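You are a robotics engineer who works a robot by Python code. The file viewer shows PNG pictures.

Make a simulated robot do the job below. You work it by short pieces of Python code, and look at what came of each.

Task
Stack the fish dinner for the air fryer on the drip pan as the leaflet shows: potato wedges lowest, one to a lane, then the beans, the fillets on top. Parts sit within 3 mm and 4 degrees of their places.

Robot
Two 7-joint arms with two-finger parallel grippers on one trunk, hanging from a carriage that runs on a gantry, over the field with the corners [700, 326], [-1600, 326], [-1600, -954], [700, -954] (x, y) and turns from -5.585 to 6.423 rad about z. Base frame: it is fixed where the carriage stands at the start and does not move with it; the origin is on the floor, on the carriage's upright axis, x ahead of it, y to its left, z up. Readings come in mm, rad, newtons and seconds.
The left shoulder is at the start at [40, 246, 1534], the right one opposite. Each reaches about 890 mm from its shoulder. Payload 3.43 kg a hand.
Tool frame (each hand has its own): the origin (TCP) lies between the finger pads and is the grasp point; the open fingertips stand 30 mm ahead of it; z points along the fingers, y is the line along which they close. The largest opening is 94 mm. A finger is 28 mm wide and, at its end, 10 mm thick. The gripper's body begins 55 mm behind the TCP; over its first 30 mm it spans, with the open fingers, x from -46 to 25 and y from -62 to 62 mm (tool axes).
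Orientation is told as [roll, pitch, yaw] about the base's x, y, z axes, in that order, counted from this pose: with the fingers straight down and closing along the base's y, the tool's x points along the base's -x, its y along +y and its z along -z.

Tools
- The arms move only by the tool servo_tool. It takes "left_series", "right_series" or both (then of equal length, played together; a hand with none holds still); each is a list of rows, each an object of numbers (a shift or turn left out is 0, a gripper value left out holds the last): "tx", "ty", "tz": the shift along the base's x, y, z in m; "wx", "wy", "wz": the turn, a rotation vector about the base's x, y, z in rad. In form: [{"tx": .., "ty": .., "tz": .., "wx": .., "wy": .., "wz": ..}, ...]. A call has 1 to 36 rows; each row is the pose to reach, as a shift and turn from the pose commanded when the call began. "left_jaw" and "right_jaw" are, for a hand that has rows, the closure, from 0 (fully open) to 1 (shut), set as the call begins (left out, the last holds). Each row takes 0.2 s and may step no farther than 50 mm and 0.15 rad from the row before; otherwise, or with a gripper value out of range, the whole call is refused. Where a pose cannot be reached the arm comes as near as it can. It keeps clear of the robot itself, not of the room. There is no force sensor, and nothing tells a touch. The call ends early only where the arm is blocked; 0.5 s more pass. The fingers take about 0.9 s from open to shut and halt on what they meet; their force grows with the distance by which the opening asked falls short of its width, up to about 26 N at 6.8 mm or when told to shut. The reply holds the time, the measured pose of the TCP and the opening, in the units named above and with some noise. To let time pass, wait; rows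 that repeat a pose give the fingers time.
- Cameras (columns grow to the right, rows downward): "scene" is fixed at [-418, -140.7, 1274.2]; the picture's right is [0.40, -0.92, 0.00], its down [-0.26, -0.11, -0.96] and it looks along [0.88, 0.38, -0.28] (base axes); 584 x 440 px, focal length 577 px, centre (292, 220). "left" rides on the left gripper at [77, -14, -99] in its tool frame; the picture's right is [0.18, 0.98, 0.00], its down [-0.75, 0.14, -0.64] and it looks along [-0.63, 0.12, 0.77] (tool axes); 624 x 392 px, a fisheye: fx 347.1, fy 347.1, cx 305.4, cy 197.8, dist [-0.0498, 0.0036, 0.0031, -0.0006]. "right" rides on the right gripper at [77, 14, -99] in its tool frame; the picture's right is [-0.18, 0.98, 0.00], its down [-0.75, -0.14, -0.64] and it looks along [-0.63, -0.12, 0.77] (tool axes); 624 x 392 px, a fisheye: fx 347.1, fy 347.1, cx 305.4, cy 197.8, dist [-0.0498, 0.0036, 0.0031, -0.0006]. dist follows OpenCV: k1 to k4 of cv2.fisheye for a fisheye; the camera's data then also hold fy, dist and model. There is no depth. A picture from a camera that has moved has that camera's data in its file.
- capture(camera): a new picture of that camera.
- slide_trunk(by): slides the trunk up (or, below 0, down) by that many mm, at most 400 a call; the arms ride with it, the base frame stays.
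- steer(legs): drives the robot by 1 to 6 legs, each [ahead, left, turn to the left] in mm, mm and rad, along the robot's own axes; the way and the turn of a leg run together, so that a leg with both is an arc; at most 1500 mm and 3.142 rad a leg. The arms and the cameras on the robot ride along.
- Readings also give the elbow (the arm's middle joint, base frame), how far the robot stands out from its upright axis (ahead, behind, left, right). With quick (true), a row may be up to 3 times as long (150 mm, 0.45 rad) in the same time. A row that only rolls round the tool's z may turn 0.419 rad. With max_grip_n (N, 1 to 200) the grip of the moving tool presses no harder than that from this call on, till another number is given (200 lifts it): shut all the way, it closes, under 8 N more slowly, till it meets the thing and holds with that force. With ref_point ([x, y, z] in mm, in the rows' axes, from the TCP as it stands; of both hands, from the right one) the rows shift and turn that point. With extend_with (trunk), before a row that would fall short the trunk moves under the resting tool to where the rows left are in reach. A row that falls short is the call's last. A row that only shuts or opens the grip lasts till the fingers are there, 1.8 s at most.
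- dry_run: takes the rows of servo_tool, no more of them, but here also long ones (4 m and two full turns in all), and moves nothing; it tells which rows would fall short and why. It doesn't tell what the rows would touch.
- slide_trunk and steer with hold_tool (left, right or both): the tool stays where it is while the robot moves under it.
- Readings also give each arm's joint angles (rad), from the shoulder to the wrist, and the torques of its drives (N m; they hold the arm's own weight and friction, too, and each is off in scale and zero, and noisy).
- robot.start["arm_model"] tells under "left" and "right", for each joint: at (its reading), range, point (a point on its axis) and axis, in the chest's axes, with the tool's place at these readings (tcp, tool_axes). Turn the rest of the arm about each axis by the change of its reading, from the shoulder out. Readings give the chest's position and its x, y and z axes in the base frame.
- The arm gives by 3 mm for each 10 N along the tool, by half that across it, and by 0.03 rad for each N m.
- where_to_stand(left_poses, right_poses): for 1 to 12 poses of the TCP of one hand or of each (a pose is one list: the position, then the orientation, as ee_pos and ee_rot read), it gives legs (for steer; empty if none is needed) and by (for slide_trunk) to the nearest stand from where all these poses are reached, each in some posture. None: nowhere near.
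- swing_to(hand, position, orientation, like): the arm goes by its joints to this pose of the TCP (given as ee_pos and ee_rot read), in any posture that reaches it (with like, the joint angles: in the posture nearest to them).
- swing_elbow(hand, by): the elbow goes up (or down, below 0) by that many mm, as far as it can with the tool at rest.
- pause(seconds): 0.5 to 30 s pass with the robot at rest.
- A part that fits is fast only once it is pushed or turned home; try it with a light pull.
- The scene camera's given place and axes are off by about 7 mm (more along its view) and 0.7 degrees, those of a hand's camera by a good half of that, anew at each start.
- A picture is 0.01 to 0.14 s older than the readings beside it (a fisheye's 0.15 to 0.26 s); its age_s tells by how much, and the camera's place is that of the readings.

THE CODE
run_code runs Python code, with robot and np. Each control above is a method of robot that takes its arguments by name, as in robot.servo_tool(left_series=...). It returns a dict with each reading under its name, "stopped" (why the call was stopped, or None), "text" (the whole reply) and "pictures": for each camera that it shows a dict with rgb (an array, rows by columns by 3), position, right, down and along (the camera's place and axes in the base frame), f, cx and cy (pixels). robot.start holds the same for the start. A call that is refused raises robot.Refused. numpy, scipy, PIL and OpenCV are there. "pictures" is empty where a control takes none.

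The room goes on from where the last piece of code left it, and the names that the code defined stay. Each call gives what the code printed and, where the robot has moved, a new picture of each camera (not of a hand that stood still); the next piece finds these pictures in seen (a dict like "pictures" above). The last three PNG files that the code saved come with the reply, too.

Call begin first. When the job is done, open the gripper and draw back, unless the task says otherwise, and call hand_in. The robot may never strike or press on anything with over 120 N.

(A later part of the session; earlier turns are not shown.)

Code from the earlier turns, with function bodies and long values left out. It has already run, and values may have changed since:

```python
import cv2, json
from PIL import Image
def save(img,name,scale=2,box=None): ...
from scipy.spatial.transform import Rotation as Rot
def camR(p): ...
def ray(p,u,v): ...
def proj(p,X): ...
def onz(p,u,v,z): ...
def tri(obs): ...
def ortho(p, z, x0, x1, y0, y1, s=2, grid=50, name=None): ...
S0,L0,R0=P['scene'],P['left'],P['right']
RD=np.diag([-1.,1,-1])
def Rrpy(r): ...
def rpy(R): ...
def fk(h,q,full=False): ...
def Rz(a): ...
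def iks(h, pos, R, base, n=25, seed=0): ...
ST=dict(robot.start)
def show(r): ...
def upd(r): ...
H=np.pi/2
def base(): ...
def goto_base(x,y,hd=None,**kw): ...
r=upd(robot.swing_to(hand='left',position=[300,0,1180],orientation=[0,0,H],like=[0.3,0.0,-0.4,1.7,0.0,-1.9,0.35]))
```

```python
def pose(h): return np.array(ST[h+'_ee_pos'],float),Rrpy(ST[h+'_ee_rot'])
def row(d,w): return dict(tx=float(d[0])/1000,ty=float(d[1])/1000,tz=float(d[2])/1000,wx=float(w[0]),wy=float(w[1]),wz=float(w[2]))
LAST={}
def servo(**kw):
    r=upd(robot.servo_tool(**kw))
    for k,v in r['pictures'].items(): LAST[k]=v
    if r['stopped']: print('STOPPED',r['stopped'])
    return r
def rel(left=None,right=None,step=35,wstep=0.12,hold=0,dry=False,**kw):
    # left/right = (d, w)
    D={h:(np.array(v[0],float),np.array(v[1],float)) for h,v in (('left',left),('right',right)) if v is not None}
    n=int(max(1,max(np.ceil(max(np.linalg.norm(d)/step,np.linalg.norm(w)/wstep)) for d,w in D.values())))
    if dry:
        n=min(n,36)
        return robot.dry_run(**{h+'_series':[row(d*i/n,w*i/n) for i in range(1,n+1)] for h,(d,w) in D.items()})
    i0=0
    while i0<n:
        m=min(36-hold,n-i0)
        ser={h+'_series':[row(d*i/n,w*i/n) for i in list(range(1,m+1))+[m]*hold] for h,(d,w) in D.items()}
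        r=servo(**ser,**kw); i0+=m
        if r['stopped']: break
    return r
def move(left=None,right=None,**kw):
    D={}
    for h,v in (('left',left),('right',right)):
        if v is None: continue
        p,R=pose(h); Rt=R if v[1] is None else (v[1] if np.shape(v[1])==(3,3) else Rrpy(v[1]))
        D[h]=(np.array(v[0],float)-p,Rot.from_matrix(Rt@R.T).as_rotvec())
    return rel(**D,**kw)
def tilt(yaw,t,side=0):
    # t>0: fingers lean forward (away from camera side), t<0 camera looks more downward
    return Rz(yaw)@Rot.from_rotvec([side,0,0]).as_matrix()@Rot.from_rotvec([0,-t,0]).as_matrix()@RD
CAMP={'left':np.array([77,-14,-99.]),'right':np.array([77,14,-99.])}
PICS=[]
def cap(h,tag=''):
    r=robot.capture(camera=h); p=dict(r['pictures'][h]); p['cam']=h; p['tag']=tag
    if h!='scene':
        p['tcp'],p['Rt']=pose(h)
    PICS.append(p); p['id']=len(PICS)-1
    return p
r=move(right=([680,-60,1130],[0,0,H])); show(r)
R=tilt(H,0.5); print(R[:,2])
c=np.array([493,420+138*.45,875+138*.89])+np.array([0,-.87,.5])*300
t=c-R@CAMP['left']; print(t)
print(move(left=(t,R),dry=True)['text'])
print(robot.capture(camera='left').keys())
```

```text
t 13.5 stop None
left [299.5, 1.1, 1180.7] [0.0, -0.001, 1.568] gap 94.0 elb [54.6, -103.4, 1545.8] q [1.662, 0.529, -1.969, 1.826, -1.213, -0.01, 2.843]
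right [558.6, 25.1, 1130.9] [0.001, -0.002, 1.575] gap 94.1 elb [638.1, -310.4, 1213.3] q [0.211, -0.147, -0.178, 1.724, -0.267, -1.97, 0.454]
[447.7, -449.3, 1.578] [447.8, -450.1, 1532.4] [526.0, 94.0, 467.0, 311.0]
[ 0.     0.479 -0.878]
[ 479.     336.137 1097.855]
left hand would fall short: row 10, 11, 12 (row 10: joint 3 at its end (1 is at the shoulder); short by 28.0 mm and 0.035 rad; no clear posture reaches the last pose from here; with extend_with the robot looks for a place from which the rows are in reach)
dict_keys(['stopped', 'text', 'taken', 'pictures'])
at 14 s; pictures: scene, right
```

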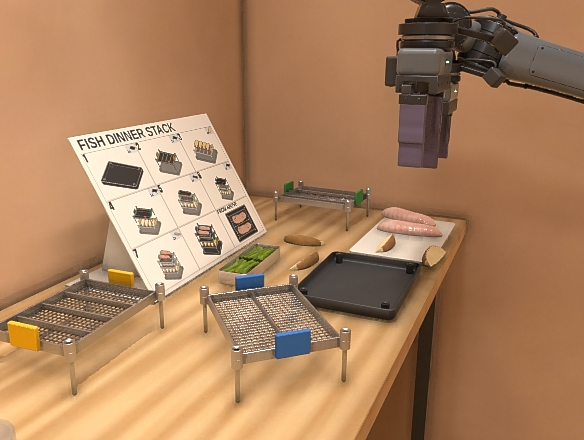

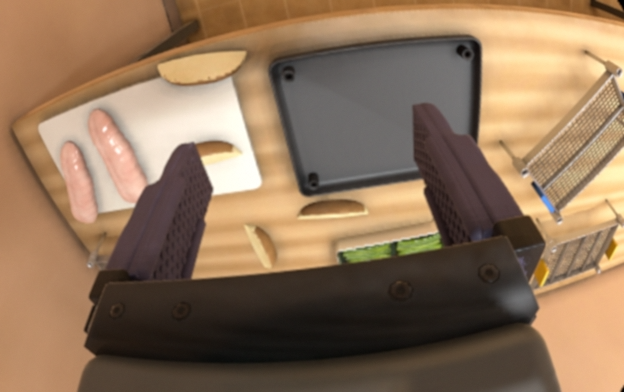

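```python
print(r['text'])
KEYS=('time:','left_','right_','trunk travel','robot x','stands out','chest ')
def extra(r):
    s=[l for l in r['text'].split('\n') if not l.startswith(KEYS)]
    if s: print('>>',' | '.join(s))
def servo(**kw):
    r=upd(robot.servo_tool(**kw))
    for k,v in r['pictures'].items(): LAST[k]=v
    if r['stopped']: print('STOPPED',r['stopped'])
    extra(r)
    return r
r=move(right=([680,-30,1060],[0,0,H])); show(r)
```

```text
time: 13.5
left_ee_pos: [299.5, 1.1, 1180.7]
left_ee_rot: [0.0, -0.001, 1.568]
left_finger_gap: 94.0
left_joint angles: [1.662, 0.529, -1.969, 1.826, -1.213, -0.01, 2.843]
left_joint torques: [22.33, -0.89, 8.06, -1.52, 0.0, 0.02, 0.09]
left_elbow: [54.6, -103.4, 1545.8]
right_ee_pos: [558.6, 25.1, 1130.9]
right_ee_rot: [0.001, -0.002, 1.575]
right_finger_gap: 94.1
right_joint angles: [0.211, -0.147, -0.178, 1.724, -0.267, -1.97, 0.454]
right_joint torques: [10.96, -3.05, -1.46, 9.4, 0.16, -0.25, 0.12]
right_elbow: [638.1, -310.4, 1213.3]
right hand out of reach, approached as far as the arm can: row 3 (row 3: the arm would meet the robot's body; short by 10.0 mm and 0.0 rad)
right joints allow a turn about the tool's z of: [2.967, 0.0]
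trunk travel left (down, up): [-767.0, 14.0]
robot x, y, heading: [447.7, -449.3, 1.578]
stands out: [526.0, 94.0, 467.0, 311.0]
chest position: [447.8, -450.1, 1532.4]
chest axes: [[-0.0026, 1.0, 0.0001], [-1.0, -0.0026, 0.0001], [0.0001, -0.0001, 1.0]]
>> right joints allow a turn about the tool's z of: [3.665, 0.0]
t 15.0 stop None
left [299.5, 1.1, 1180.7] [0.0, -0.001, 1.568] gap 94.0 elb [54.6, -103.4, 1545.8] q [1.66, 0.529, -1.969, 1.826, -1.211, -0.01, 2.843]
right [681.3, -28.9, 1060.5] [0.003, 0.0, 1.572] gap 94.1 elb [656.7, -377.6, 1197.3] q [0.0, -0.134, 0.173, 1.82, -0.531, -1.833, 0.342]
[447.7, -449.3, 1.578] [447.8, -450.1, 1532.9] [503.0, 94.0, 467.0, 311.0]
at 15 s; pictures: scene, right
```

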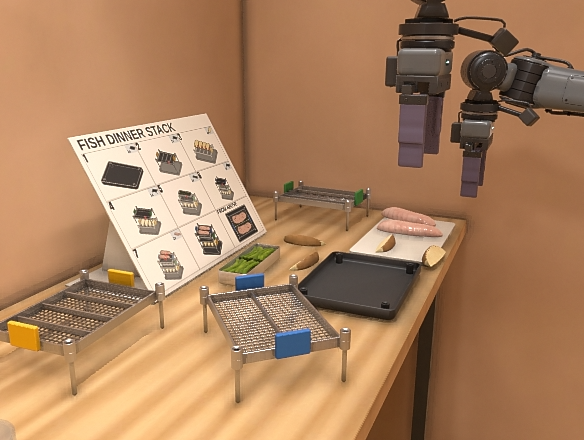

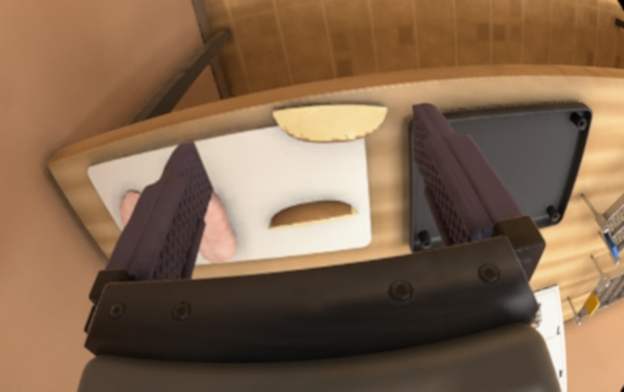

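```python
r=goto_base(560,-290,H)
r=upd(robot.swing_to(hand='left',position=[440,170,1130],orientation=list(rpy(tilt(H,0.5))),like=[0.1,0.0,-0.4,1.7,0.0,-1.3,0.35])); show(r); extra(r)
r=move(left=([479,320,1100],tilt(H,0.5))); show(r)
p=cap('left','leaf')
save(np.ascontiguousarray(p['rgb'][::-1,::-1]),'a.png',3)
```

```text
t 21.2 stop None
left [440.5, 170.5, 1130.6] [0.003, -0.5, 1.572] gap 94.0 elb [228.6, -198.7, 1209.5] q [0.079, 0.304, -0.613, 2.018, 0.197, -1.504, 0.48]
right [791.6, 128.8, 1060.1] [0.003, -0.001, 1.563] gap 94.1 elb [768.6, -218.5, 1197.9] q [0.0, -0.133, 0.169, 1.819, -0.525, -1.831, 0.347]
[560.4, -292.7, 1.572] [559.2, -290.8, 1534.0] [488.0, 94.0, 405.0, 311.0]
>> left joints allow a turn about the tool's z of: [5.934, -1.047]
t 22.7 stop None
left [479.5, 319.1, 1098.3] [-0.004, -0.499, 1.567] gap 94.0 elb [330.4, -99.0, 1227.6] q [0.382, -0.009, -0.48, 1.405, 0.211, -1.297, 0.269]
right [791.5, 128.6, 1060.0] [0.003, -0.001, 1.563] gap 94.1 elb [768.6, -218.5, 1197.9] q [0.0, -0.133, 0.168, 1.819, -0.525, -1.831, 0.347]
[560.4, -292.8, 1.572] [559.1, -290.9, 1534.1] [638.0, 94.0, 312.0, 311.0]
at 23 s; pictures: scene, right, left, a.png
```

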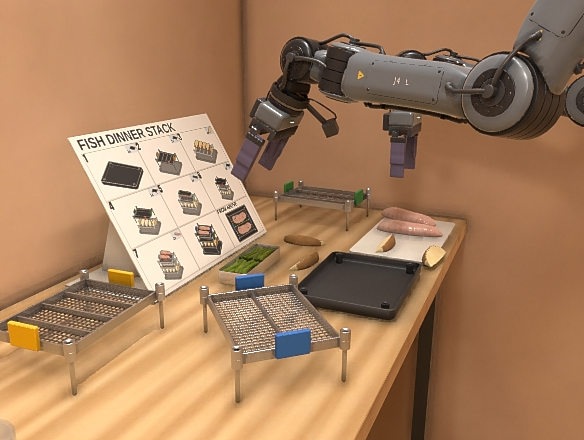

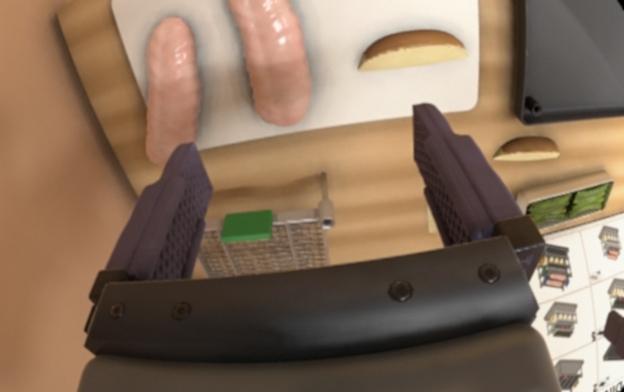

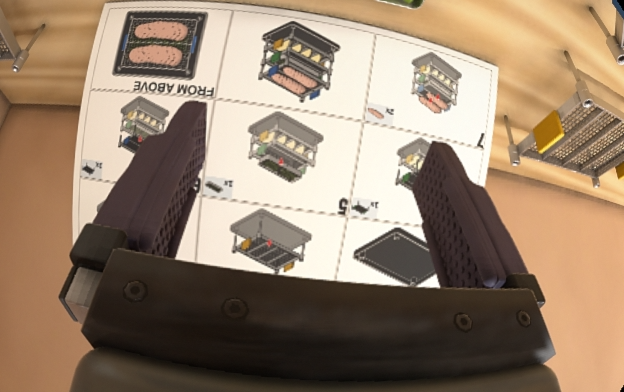

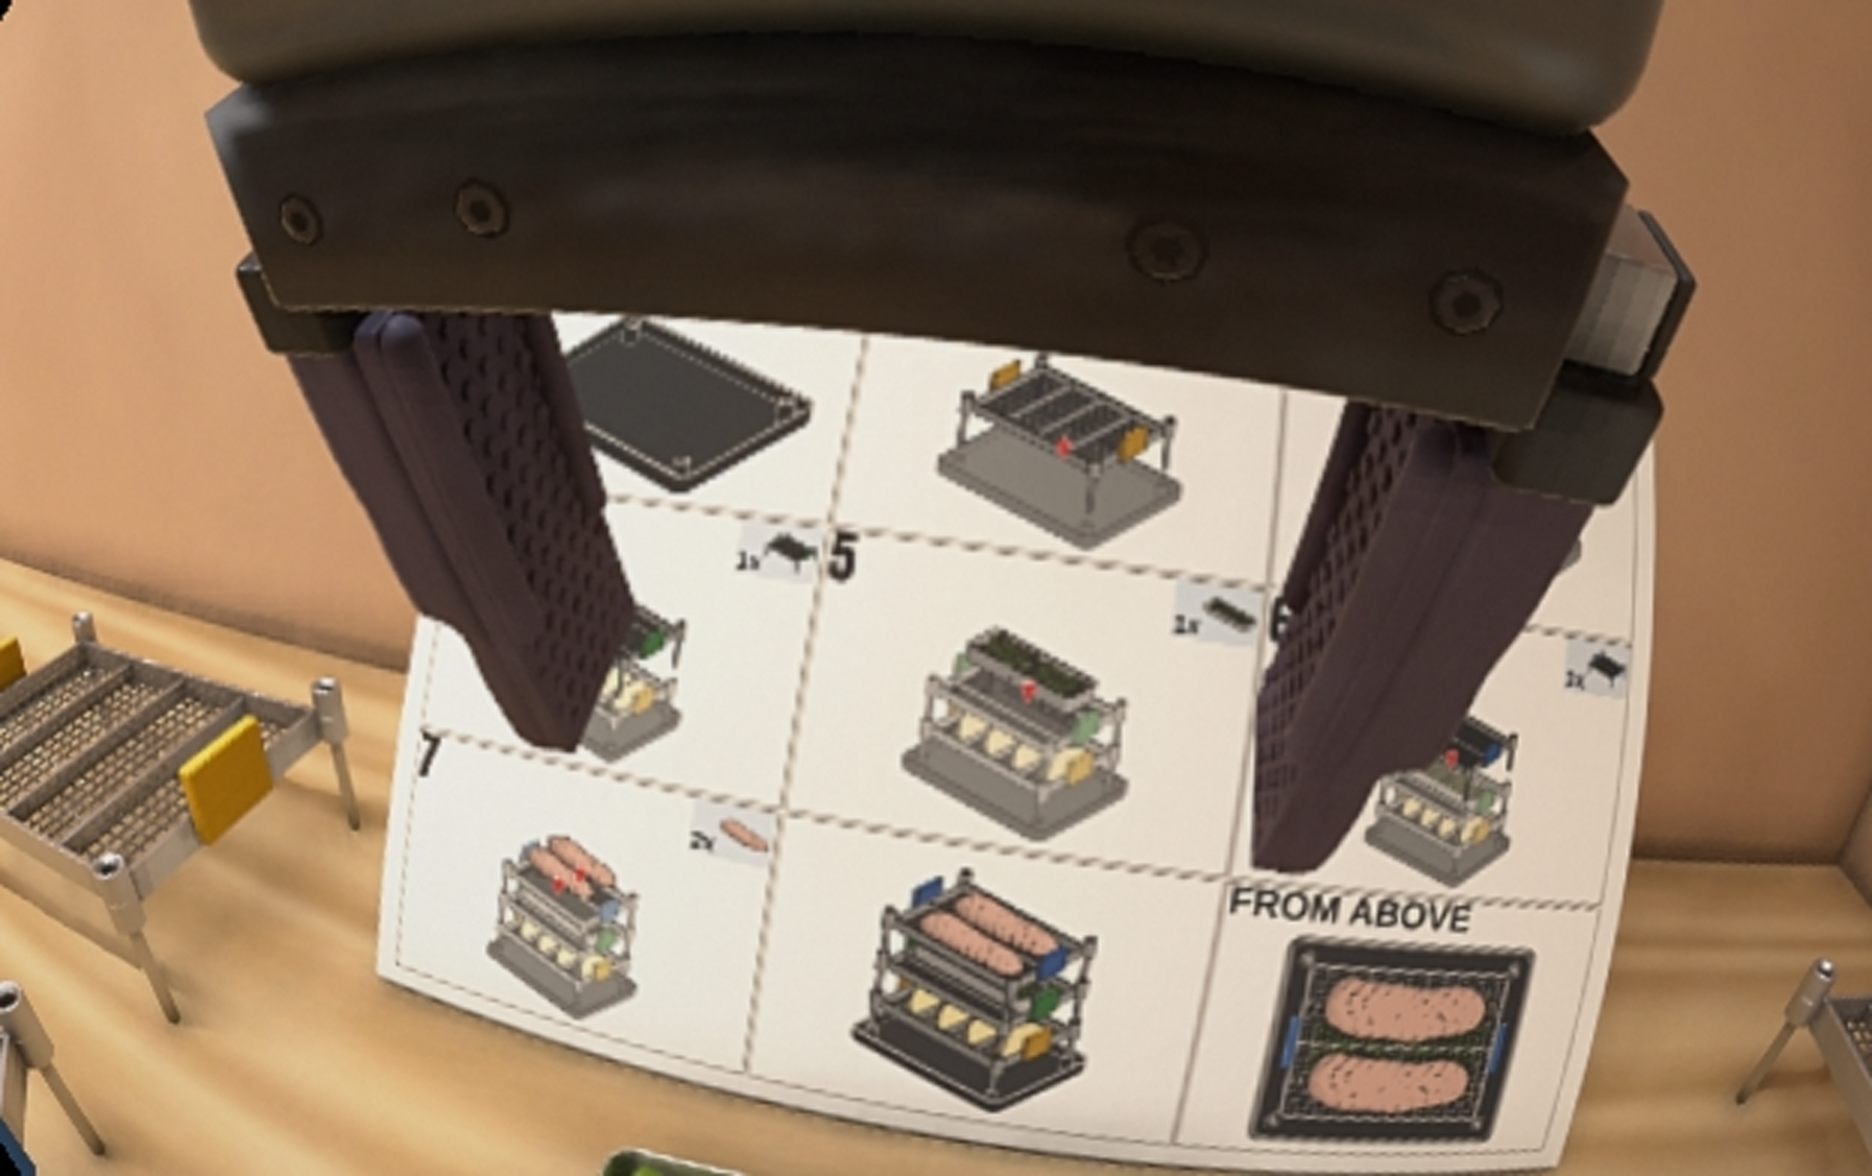

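```python
def fl(u,v,s=3): return (623-(u+.5)/s+.5, 391-(v+.5)/s+.5)
def up(u,v,s=3): return ((u+.5)/s-.5,(v+.5)/s-.5)
print(tri([(p,*fl(826,522)),(L0,*up(1535,628)),(S0,*up(470,553))]))
print(tri([(p,*fl(782,813)),(S0,*up(535,682))]))
print(tri([(p,*fl(378,973)),(L0,*up(1270,-8))]))
print(tri([(p,*fl(1558,1165)),(L0,*up(1005,782))]))
print(tri([(p,*fl(1228,878)),(L0,*up(1197,720))]))
```

```text
(array([ 416.55 ,  495.142, 1047.801]), [array([-0.9,  3.5]), array([-10.6,  -2.1]), array([-4.7, -1.3])])
(array([418.935, 445.762, 969.83 ]), [array([ 0. , -0.4]), array([-0.1, -0.2])])
(array([274.85 , 411.323, 884.323]), [array([-3.7,  3.3]), array([-4.4, -3.7])])
(array([711.7  , 422.006, 868.196]), [array([-1.4,  1.7]), array([-0.5, -1.3])])
(array([554.669, 461.567, 961.269]), [array([-0.4,  0.5]), array([-0.2, -0.5])])
at 23 s; pictures: none, as the robot has not moved
```

```python
LO=np.array([280,420,875.]); LU=np.array([1.,0,0]); LV=np.array([0,np.sin(.436),np.cos(.436)]); LN=np.cross(LU,LV)
def planeview(p,O,U,V,u0,u1,v0,v1,s=4,name=None):
    us=u0+(np.arange(int((u1-u0)*s))+.5)/s; vs=v1-(np.arange(int((v1-v0)*s))+.5)/s
    A,B=np.meshgrid(us,vs); uv=proj(p,np.array(O)+A[...,None]*np.array(U)+B[...,None]*np.array(V)).astype(np.float32)
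    im=cv2.remap(p['rgb'],uv[...,0],uv[...,1],cv2.INTER_CUBIC)
    if name: Image.fromarray(im).save(name)
    return im
def leafpose(u,v,d=195,t=0.65):
    R=tilt(H,t); c=LO+LU*u+LV*v+LN*d; tcp=c-R@CAMP['left']
    tips=[tcp+R@np.array([a,b,30]) for a in(-14,14) for b in(-57,57)]
    print('clear',min((x-LO)@LN for x in tips),'minz',min(x[2] for x in tips),tcp)
    return tcp,R
ims=[]
for (u,v) in [(345,230),(212,140),(212,62),(345,62)]:
    t,R=leafpose(u,v)
```

```text
clear 38.45612181370485 minz 1101.266841418944 [ 611.     461.587 1133.622]
clear 38.456121813704854 minz 1019.6865053509541 [ 478.     423.579 1052.042]
clear 38.45612181370478 minz 948.9835474253628 [478.    390.638 981.339]
clear 38.45612181370478 minz 948.9835474253628 [611.    390.638 981.339]
at 23 s; pictures: none, as the robot has not moved
```

```python
r=move(right=([800,100,1060],[0,0,H]))
r=goto_base(600,-230,H)
ims=[];LP=[]
for (u,v) in [(345,230),(212,140),(212,62),(345,62)]:
    t,R=leafpose(u,v,202)
    r=move(left=(t,R)); 
    p=cap('left','leaf'); LP.append(p)
    ims.append(planeview(p,LO,LU,LV,u-75,u+75,v-62,v+52,6))
Image.fromarray(np.vstack([np.hstack(ims[:2]),np.hstack(ims[2:])])).save('a.png'); show(r)
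```

```text
>> right hand out of reach, approached as far as the arm can: row 1 (row 1: the arm would meet the robot's body; short by 19.0 mm and 0.0 rad) | right joints allow a turn about the tool's z of: [3.665, 0.0]
clear 45.45612181370484 minz 1104.2230608428124 [ 611.     455.242 1136.578]
>> left joints allow a turn about the tool's z of: [5.934, -0.524]
clear 45.45612181370485 minz 1022.6427247748225 [ 478.     417.234 1054.998]
>> left joints allow a turn about the tool's z of: [5.76, -0.873]
clear 45.456121813704776 minz 951.9397668492311 [478.    384.293 984.295]
>> left joints allow a turn about the tool's z of: [5.76, -0.698]
clear 45.456121813704776 minz 951.9397668492311 [611.    384.293 984.295]
>> left joints allow a turn about the tool's z of: [5.934, 0.0]
t 29.3 stop None
left [609.2, 385.6, 983.7] [-0.004, -0.651, 1.57] gap 94.0 elb [439.1, -21.5, 1249.4] q [0.456, -0.199, -0.637, 0.84, 0.377, -0.759, 0.344]
right [835.9, 178.8, 1060.1] [0.003, -0.001, 1.563] gap 94.1 elb [800.2, -168.1, 1196.0] q [-0.023, -0.152, 0.197, 1.848, -0.571, -1.836, 0.36]
[601.1, -230.7, 1.575] [600.9, -230.3, 1534.1] [645.0, 94.0, 314.0, 314.0]
at 29 s; pictures: scene, right, left, a.png
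```

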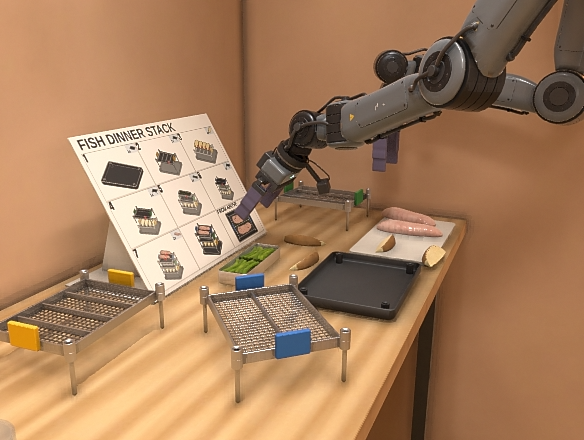

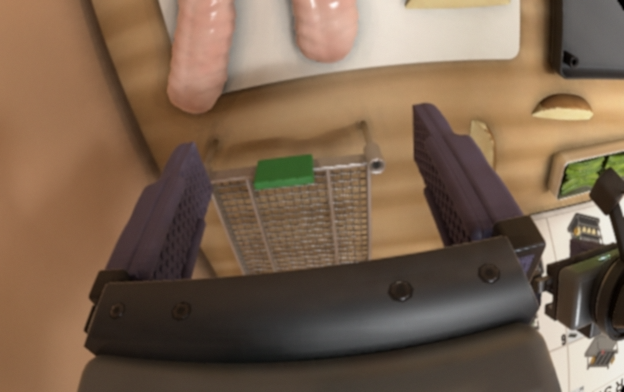

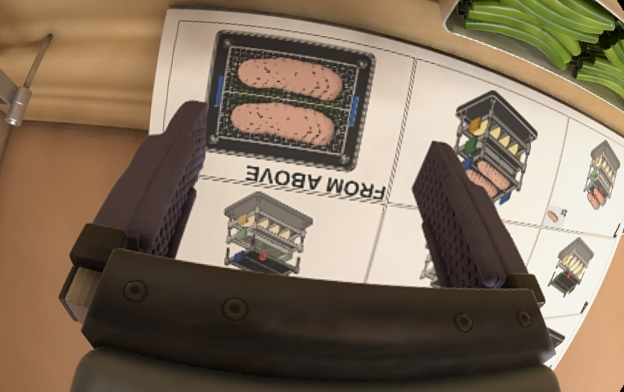

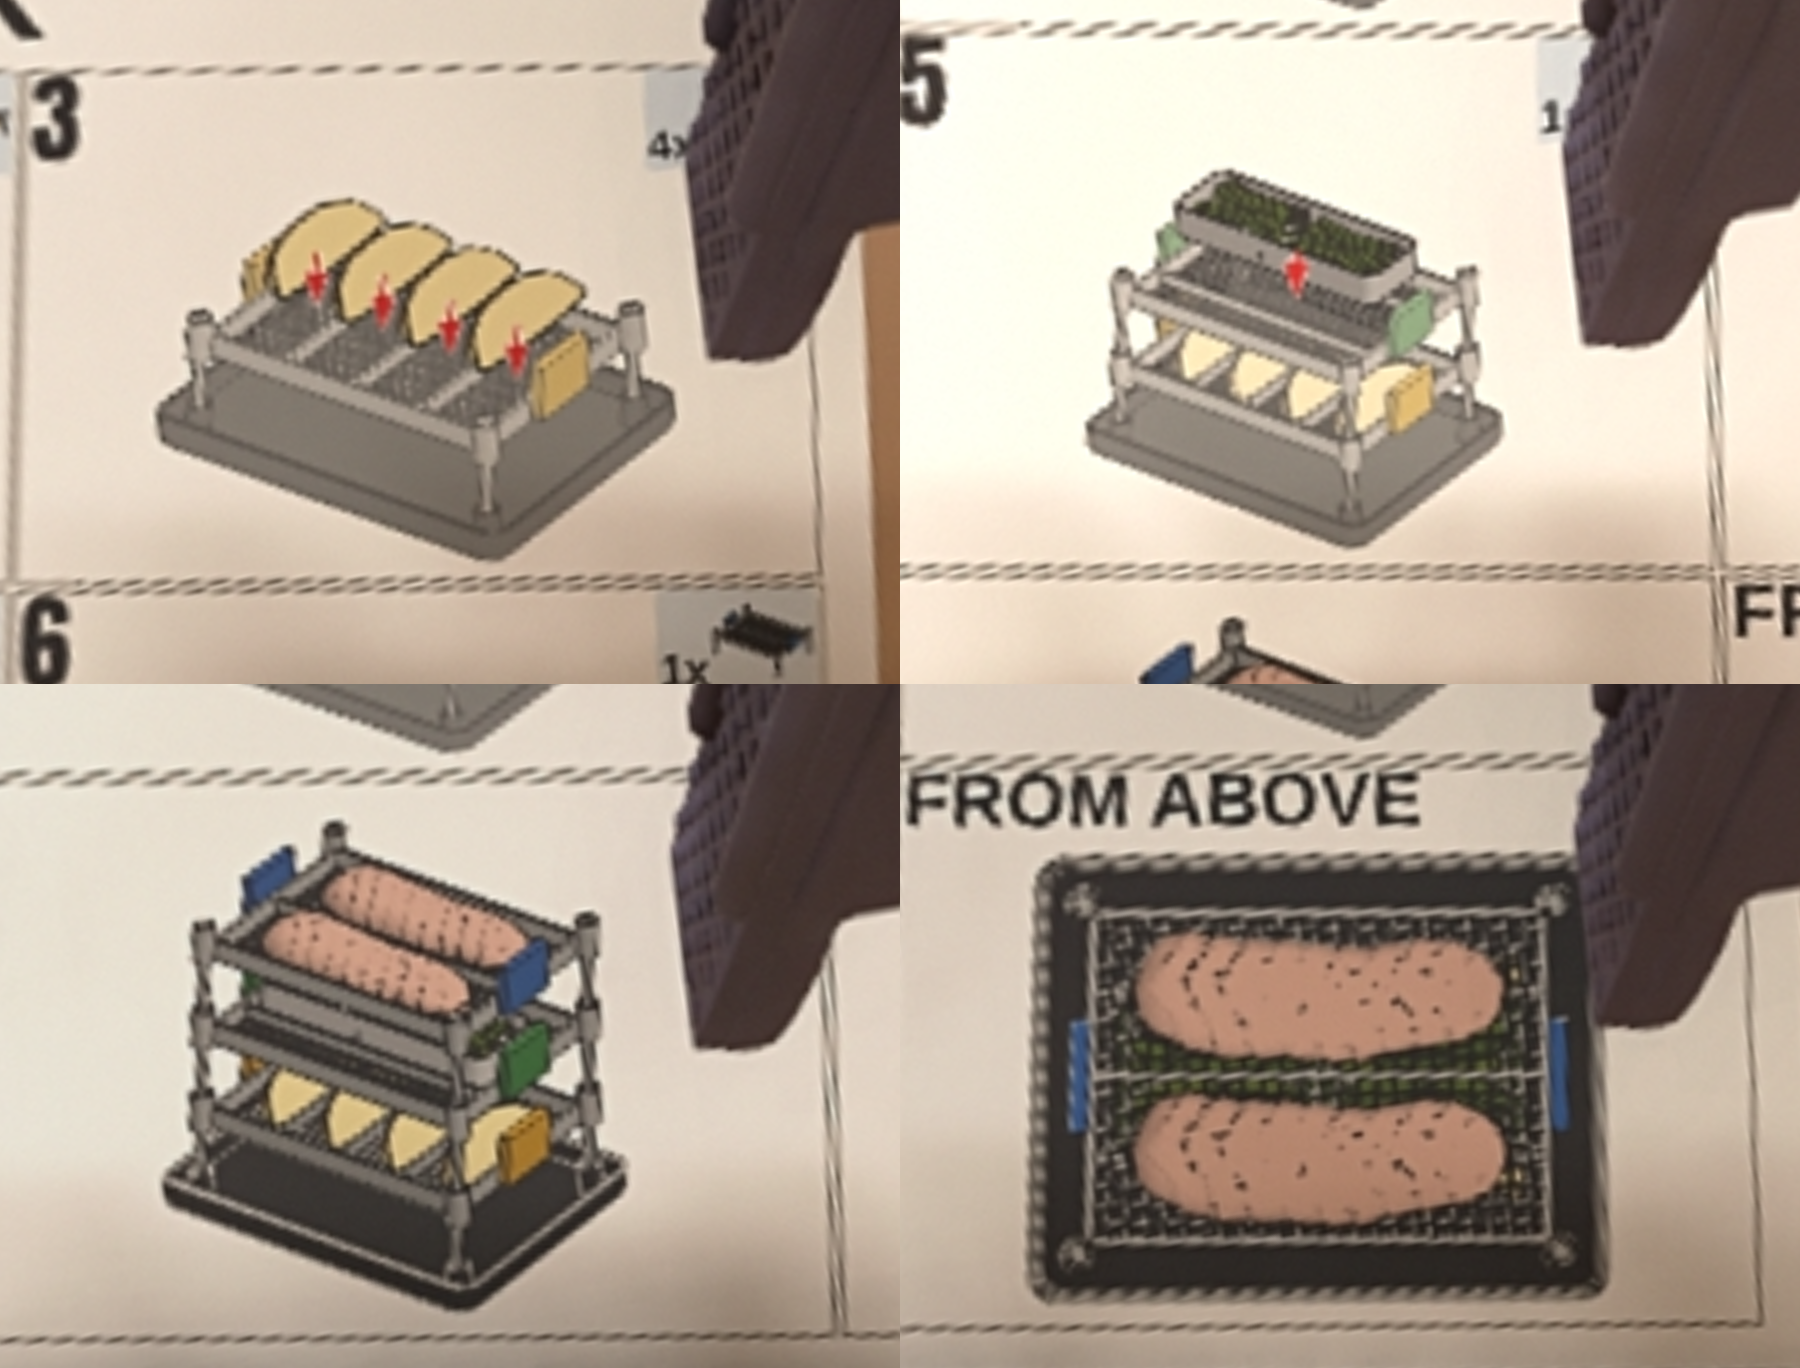

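```python
CAMR={'left':np.array([[0.18,0.98,0],[-0.75,0.14,-0.64],[-0.63,0.12,0.77]]).T,'right':np.array([[-0.18,0.98,0],[-0.75,-0.14,-0.64],[-0.63,-0.12,0.77]]).T}
for h,pp in (('left',L0),('right',R0)):
    Rt=Rrpy(robot.start[h+'_ee_rot']); CAMR[h]=Rt.T@camR(pp); print(h,Rt.T@(pp['position']-robot.start[h+'_ee_pos']))
for p in PICS: print(p['Rt'].T@(p['position']-p['tcp']), Rot.from_matrix(CAMR['left'].T@p['Rt'].T@camR(p)).as_rotvec())
def lookpose(h,T,R,d,px=(305,130)):
    pp=L0 if h=='left' else R0
    v=CAMR[h]@(camR(pp).T@ray(pp,*px))
    return np.array(T)-d*(R@v)-R@CAMP[h],R
def hull(h,tcp,R):
    pts=[[a,b,30] for a in(-14,14) for b in(-57,57)]+[[a,b,c] for a in(-46,25) for b in(-65,65) for c in(-55,-110)]+[CAMP[h]+[a,b,c] for a in(-25,30) for b in(-25,25) for c in(-30,20)]
    return np.array([tcp+R@np.array(x) for x in pts])
def leafclear(h,tcp,R):
    P_=hull(h,tcp,R); return ((P_-LO)@LN).min(),P_[:,2].min()
T=LO+LU*212+LV*130
views=[(0,0.5,0,260),(0.6,0.4,0,260),(0.4,0.8,0.4,260),(-0.1,0.9,0,280),(-0.5,0.5,-0.1,260),(-0.3,0.3,0.5,270),(0.1,0.1,0,280),(0.3,0.4,-0.5,270)]
for y,t,s,d in views:
    tcp,R=lookpose('left',T,tilt(H+y,t,s),d); print(tcp,leafclear('left',tcp,R))
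```

```text
left [ 78.53  -15.142 -99.085]
right [ 77.2    15.602 -99.131]
[ 77.159 -13.537 -99.625] [-0.001  0.001 -0.003]
[ 77.579 -12.768 -97.398] [-0.001  0.    -0.003]
[ 78.601 -13.01  -99.054] [-0.002  0.002 -0.004]
[ 76.915 -11.404 -98.885] [-0.    -0.    -0.003]
[  77.057  -14.501 -100.757] [-0.002  0.002 -0.002]
[ 500.488  372.852 1084.18 ] (np.float64(98.62009840311772), np.float64(1051.1410257921784))
[ 551.19   403.416 1093.912] (np.float64(50.555513885494264), np.float64(1060.828405548902))
[ 568.16   371.947 1042.13 ] (np.float64(57.3912809028755), np.float64(991.4315913559486))
[ 487.274  325.448 1040.739] (np.float64(118.25417812778032), np.float64(1006.0300539221558))
[ 442.484  385.667 1084.572] (np.float64(63.9701607389165), np.float64(1046.0066288480928))
[ 527.035  370.932 1090.839] (np.float64(102.27398226220826), np.float64(1034.729491785538))
[ 509.112  406.697 1133.225] (np.float64(88.67163943443789), np.float64(1101.976813018599))
[ 480.297  366.411 1091.5  ] (np.float64(105.79650473374943), np.float64(1035.139215884293))
at 29 s; pictures: none, as the robot has not moved
```

```python
r=move(left=([560,340,1060],tilt(H,0.55)))
print(r['pictures']['left']['position'],r['left_ee_pos'],r['left_ee_rot'])
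for i in range(8):
    r=upd(robot.pause(seconds=0.5 if i<4 else 4)); c=robot.capture(camera='left'); p=c['pictures']['left']
    print(r['time'],r['left_ee_pos'],r['left_ee_rot'],p['position'],p['along'].round(4).tolist(),r['chest position'],r['right_ee_pos'])
```

```text
>> left joints allow a turn about the tool's z of: [6.109, -0.524]
Traceback (most recent call last):
  File "code15", line 3, in <module>
    print(r['pictures']['left']['position'],r['left_ee_pos'],r['left_ee_rot'])
          ~~~~~~~~~~~~~^^^^^^^^
KeyError: 'left'
at 30 s; pictures: scene, left
```

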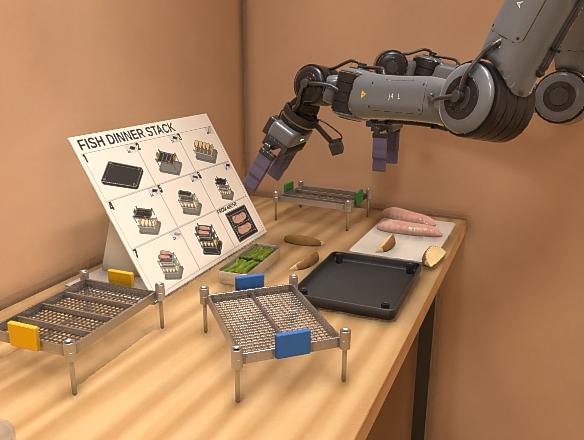

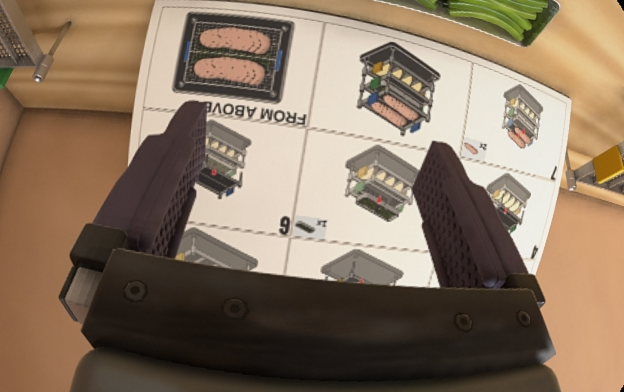

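```python
for i in range(8):
    r=upd(robot.pause(seconds=0.5 if i<4 else 4)); c=robot.capture(camera='left'); p=c['pictures']['left']
    print(r['time'],r['left_ee_pos'],r['left_ee_rot'],p['position'],p['along'].round(4).tolist(),r['chest position'],r['right_ee_pos'])
print(c['text'],c['taken'])
```

```text
30.8 [561.3, 338.8, 1059.8] [0.004, -0.551, 1.569] [ 574.9  221.7 1104.7] [-0.1168, 0.9392, -0.3231] [601.0, -230.3, 1534.5] [836.1, 179.0, 1060.3]
31.3 [561.3, 338.9, 1059.9] [0.004, -0.553, 1.569] [ 574.8  221.8 1104.8] [-0.1168, 0.9392, -0.3229] [601.0, -230.3, 1534.5] [836.2, 178.9, 1060.3]
31.8 [561.2, 338.9, 1059.8] [0.004, -0.551, 1.569] [ 574.8  221.8 1104.8] [-0.1168, 0.9392, -0.3229] [601.0, -230.3, 1534.5] [836.2, 179.0, 1060.3]
32.3 [561.2, 338.9, 1059.8] [0.004, -0.551, 1.569] [ 574.8  221.7 1104.8] [-0.1168, 0.9392, -0.323] [601.0, -230.3, 1534.5] [836.2, 179.0, 1060.3]
36.3 [561.3, 338.9, 1059.8] [0.004, -0.551, 1.569] [ 574.8  221.7 1104.8] [-0.1168, 0.9392, -0.3229] [601.0, -230.3, 1534.5] [836.2, 179.0, 1060.3]
40.3 [561.2, 338.9, 1059.8] [0.004, -0.551, 1.569] [ 574.8  221.7 1104.8] [-0.1168, 0.9392, -0.323] [601.0, -230.3, 1534.5] [836.2, 179.0, 1060.3]
44.3 [561.2, 338.9, 1059.8] [0.004, -0.551, 1.569] [ 574.8  221.7 1104.8] [-0.1168, 0.9392, -0.323] [601.0, -230.3, 1534.5] [836.2, 179.0, 1060.3]
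48.3 [561.3, 338.9, 1059.8] [0.004, -0.551, 1.569] [ 574.8  221.7 1104.8] [-0.1168, 0.9392, -0.3229] [601.0, -230.3, 1534.5] [836.2, 179.0, 1060.3]
taken
at 48 s; pictures: scene
```

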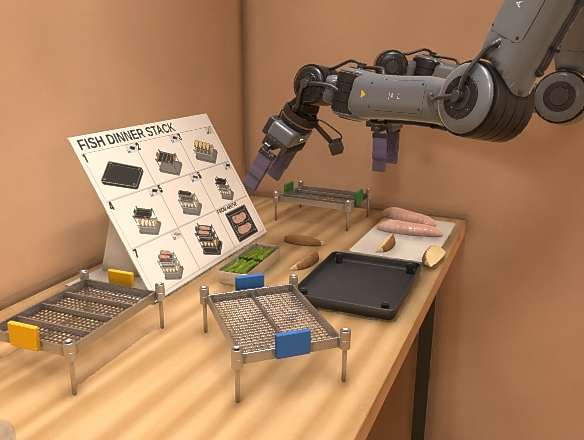

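```python
KEYS=KEYS+('left joints allow','right joints allow')
p=cap('left','leaf')
for y,t,s,d in [(0,0.5,0,260),(0.6,0.4,0,270),(0.4,0.8,0.4,270),(-0.1,0.9,0,280),(-0.5,0.5,-0.1,270),(-0.3,0.3,0.5,270),(0.1,0.1,0,280),(0.3,0.4,-0.5,270),(0,0.4,0,380)]:
    tcp,R=lookpose('left',T,tilt(H+y,t,s),d)
    r=move(left=(tcp,R)); p=cap('left','leaf'); print(p['id'],r['left_ee_pos'],r['left_elbow'])
def sheet(ps,name,cols=3,s=1):
    ims=[cv2.resize(p['rgb'] if isinstance(p,dict) else p,None,fx=s,fy=s,interpolation=cv2.INTER_CUBIC) for p in ps]
    h_=max(i.shape[0] for i in ims); w_=max(i.shape[1] for i in ims)
    ims=[np.pad(i,((0,h_-i.shape[0]),(0,w_-i.shape[1]),(0,0))) for i in ims]
    while len(ims)%cols: ims.append(np.zeros_like(ims[0]))
    Image.fromarray(np.vstack([np.hstack(ims[i:i+cols]) for i in range(0,len(ims),cols)])).save(name)
sheet(PICS[-9:],'a.png')
```

```text
6 [500.6, 373.5, 1086.4] [373.2, -53.3, 1224.4]
7 [555.4, 399.2, 1099.2] [435.2, 34.2, 1286.9]
8 [573.7, 362.6, 1045.0] [455.3, 27.2, 1292.2]
9 [487.8, 326.7, 1040.0] [237.6, -82.6, 1232.8]
10 [437.8, 377.5, 1089.9] [250.9, 3.5, 1271.7]
11 [527.5, 369.8, 1091.4] [343.0, 51.1, 1295.1]
12 [510.9, 406.9, 1134.0] [398.0, 61.2, 1309.8]
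13 [478.3, 367.3, 1091.3] [348.7, -69.4, 1214.3]
14 [511.4, 288.6, 1166.6] [385.9, -74.5, 1214.7]
at 63 s; pictures: scene, left, a.png
```

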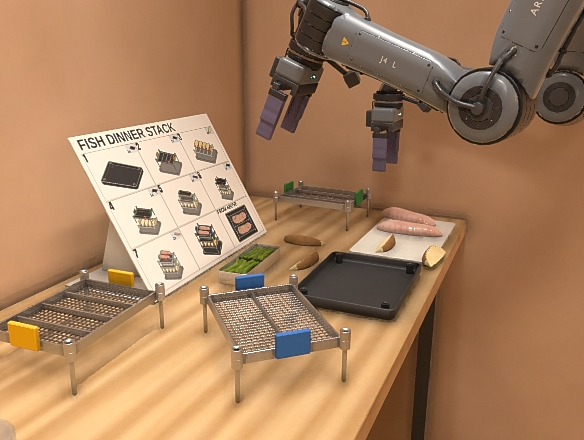

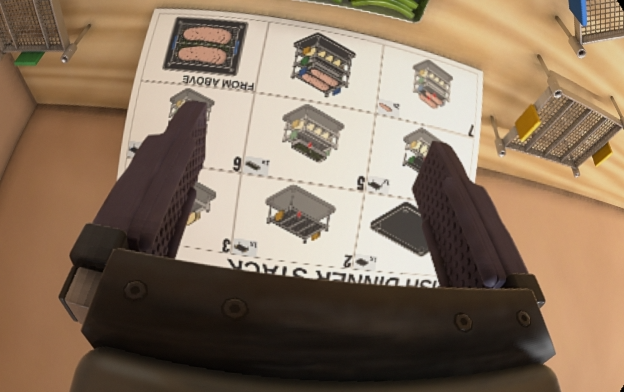

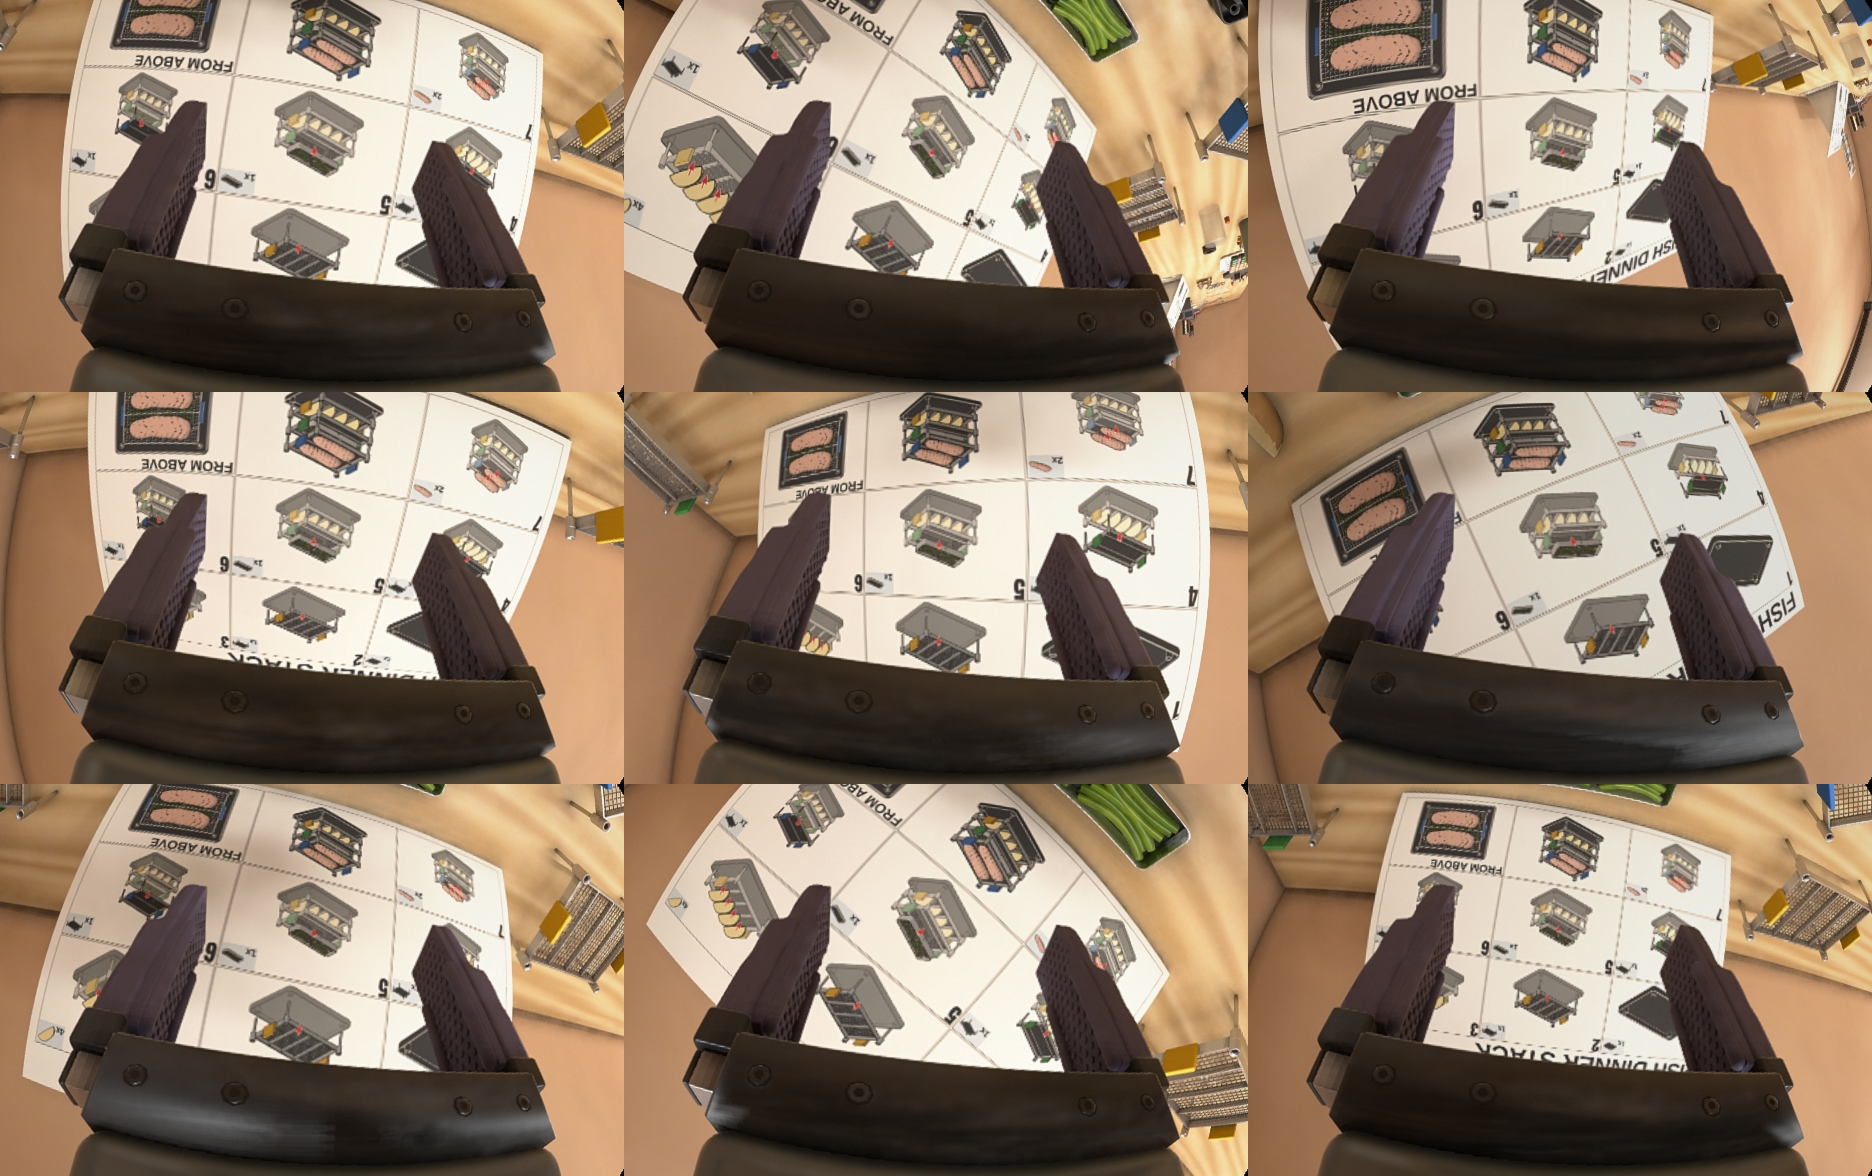

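```python
r=move(left=([360,230,1090],tilt(H,0.1))); show(r)
r=goto_base(400,-230,H)
for y,t,s,d in [(0,0.5,0,260),(-0.6,0.4,0,270),(-0.4,0.8,-0.4,270),(0.1,0.9,0,280),(0.5,0.5,0.1,270),(0.3,0.3,-0.5,270),(-0.1,0.1,0,280),(-0.3,0.4,0.5,270),(0,0.4,0,380)]:
    tcp,R=lookpose('right',T,tilt(H+y,t,s),d); c=leafclear('right',tcp,R)
    if c[0]<45: print('skip',c); continue
    r=move(right=(tcp,R)); p=cap('right','leaf'); print(p['id'],r['right_ee_pos'],r['right_elbow'],c)
sheet(PICS[-9:],'a.png')
```

```text
t 64.4 stop None
left [361.2, 230.0, 1091.2] [-0.008, -0.098, 1.57] gap 94.0 elb [415.1, -117.6, 1206.2] q [0.126, -0.202, 0.307, 1.787, -0.815, -1.838, 0.489]
right [836.3, 178.9, 1060.3] [0.003, -0.001, 1.563] gap 94.1 elb [802.4, -168.0, 1195.9] q [-0.023, -0.152, 0.199, 1.85, -0.571, -1.838, 0.358]
[601.1, -230.7, 1.575] [599.4, -231.7, 1534.2] [501.0, 94.0, 333.0, 314.0]
15 [484.6, 374.1, 1083.6] [673.7, -23.1, 1238.7] (np.float64(98.61695701638351), np.float64(1050.9005845423071))
16 [425.5, 395.6, 1101.5] [593.1, 40.7, 1290.3] (np.float64(58.317606590893796), np.float64(1066.8325128068554))
17 [410.6, 364.0, 1044.1] [571.8, 52.7, 1301.8] (np.float64(65.38140996595031), np.float64(993.1693071447536))
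18 [495.9, 326.0, 1040.1] [796.4, 12.4, 1303.4] (np.float64(118.18491323868489), np.float64(1005.7460315707573))
19 [544.1, 377.5, 1089.1] [807.1, 54.1, 1360.5] (np.float64(73.29115111249463), np.float64(1051.2996219129204))
20 [458.4, 372.5, 1089.0] [619.1, 105.9, 1366.9] (np.float64(102.3171369250743), np.float64(1034.307005382415))
21 [471.5, 405.1, 1134.1] [619.4, 127.4, 1414.4] (np.float64(88.73369712753272), np.float64(1101.7838423250005))
22 [505.5, 365.4, 1093.1] [779.4, 7.2, 1287.6] (np.float64(105.78139076273922), np.float64(1035.1584508102385))
23 [471.5, 289.3, 1168.2] [751.1, 108.9, 1407.4] (np.float64(210.9432181314528), np.float64(1135.3901196528964))
at 82 s; pictures: scene, right, left, a.png
```

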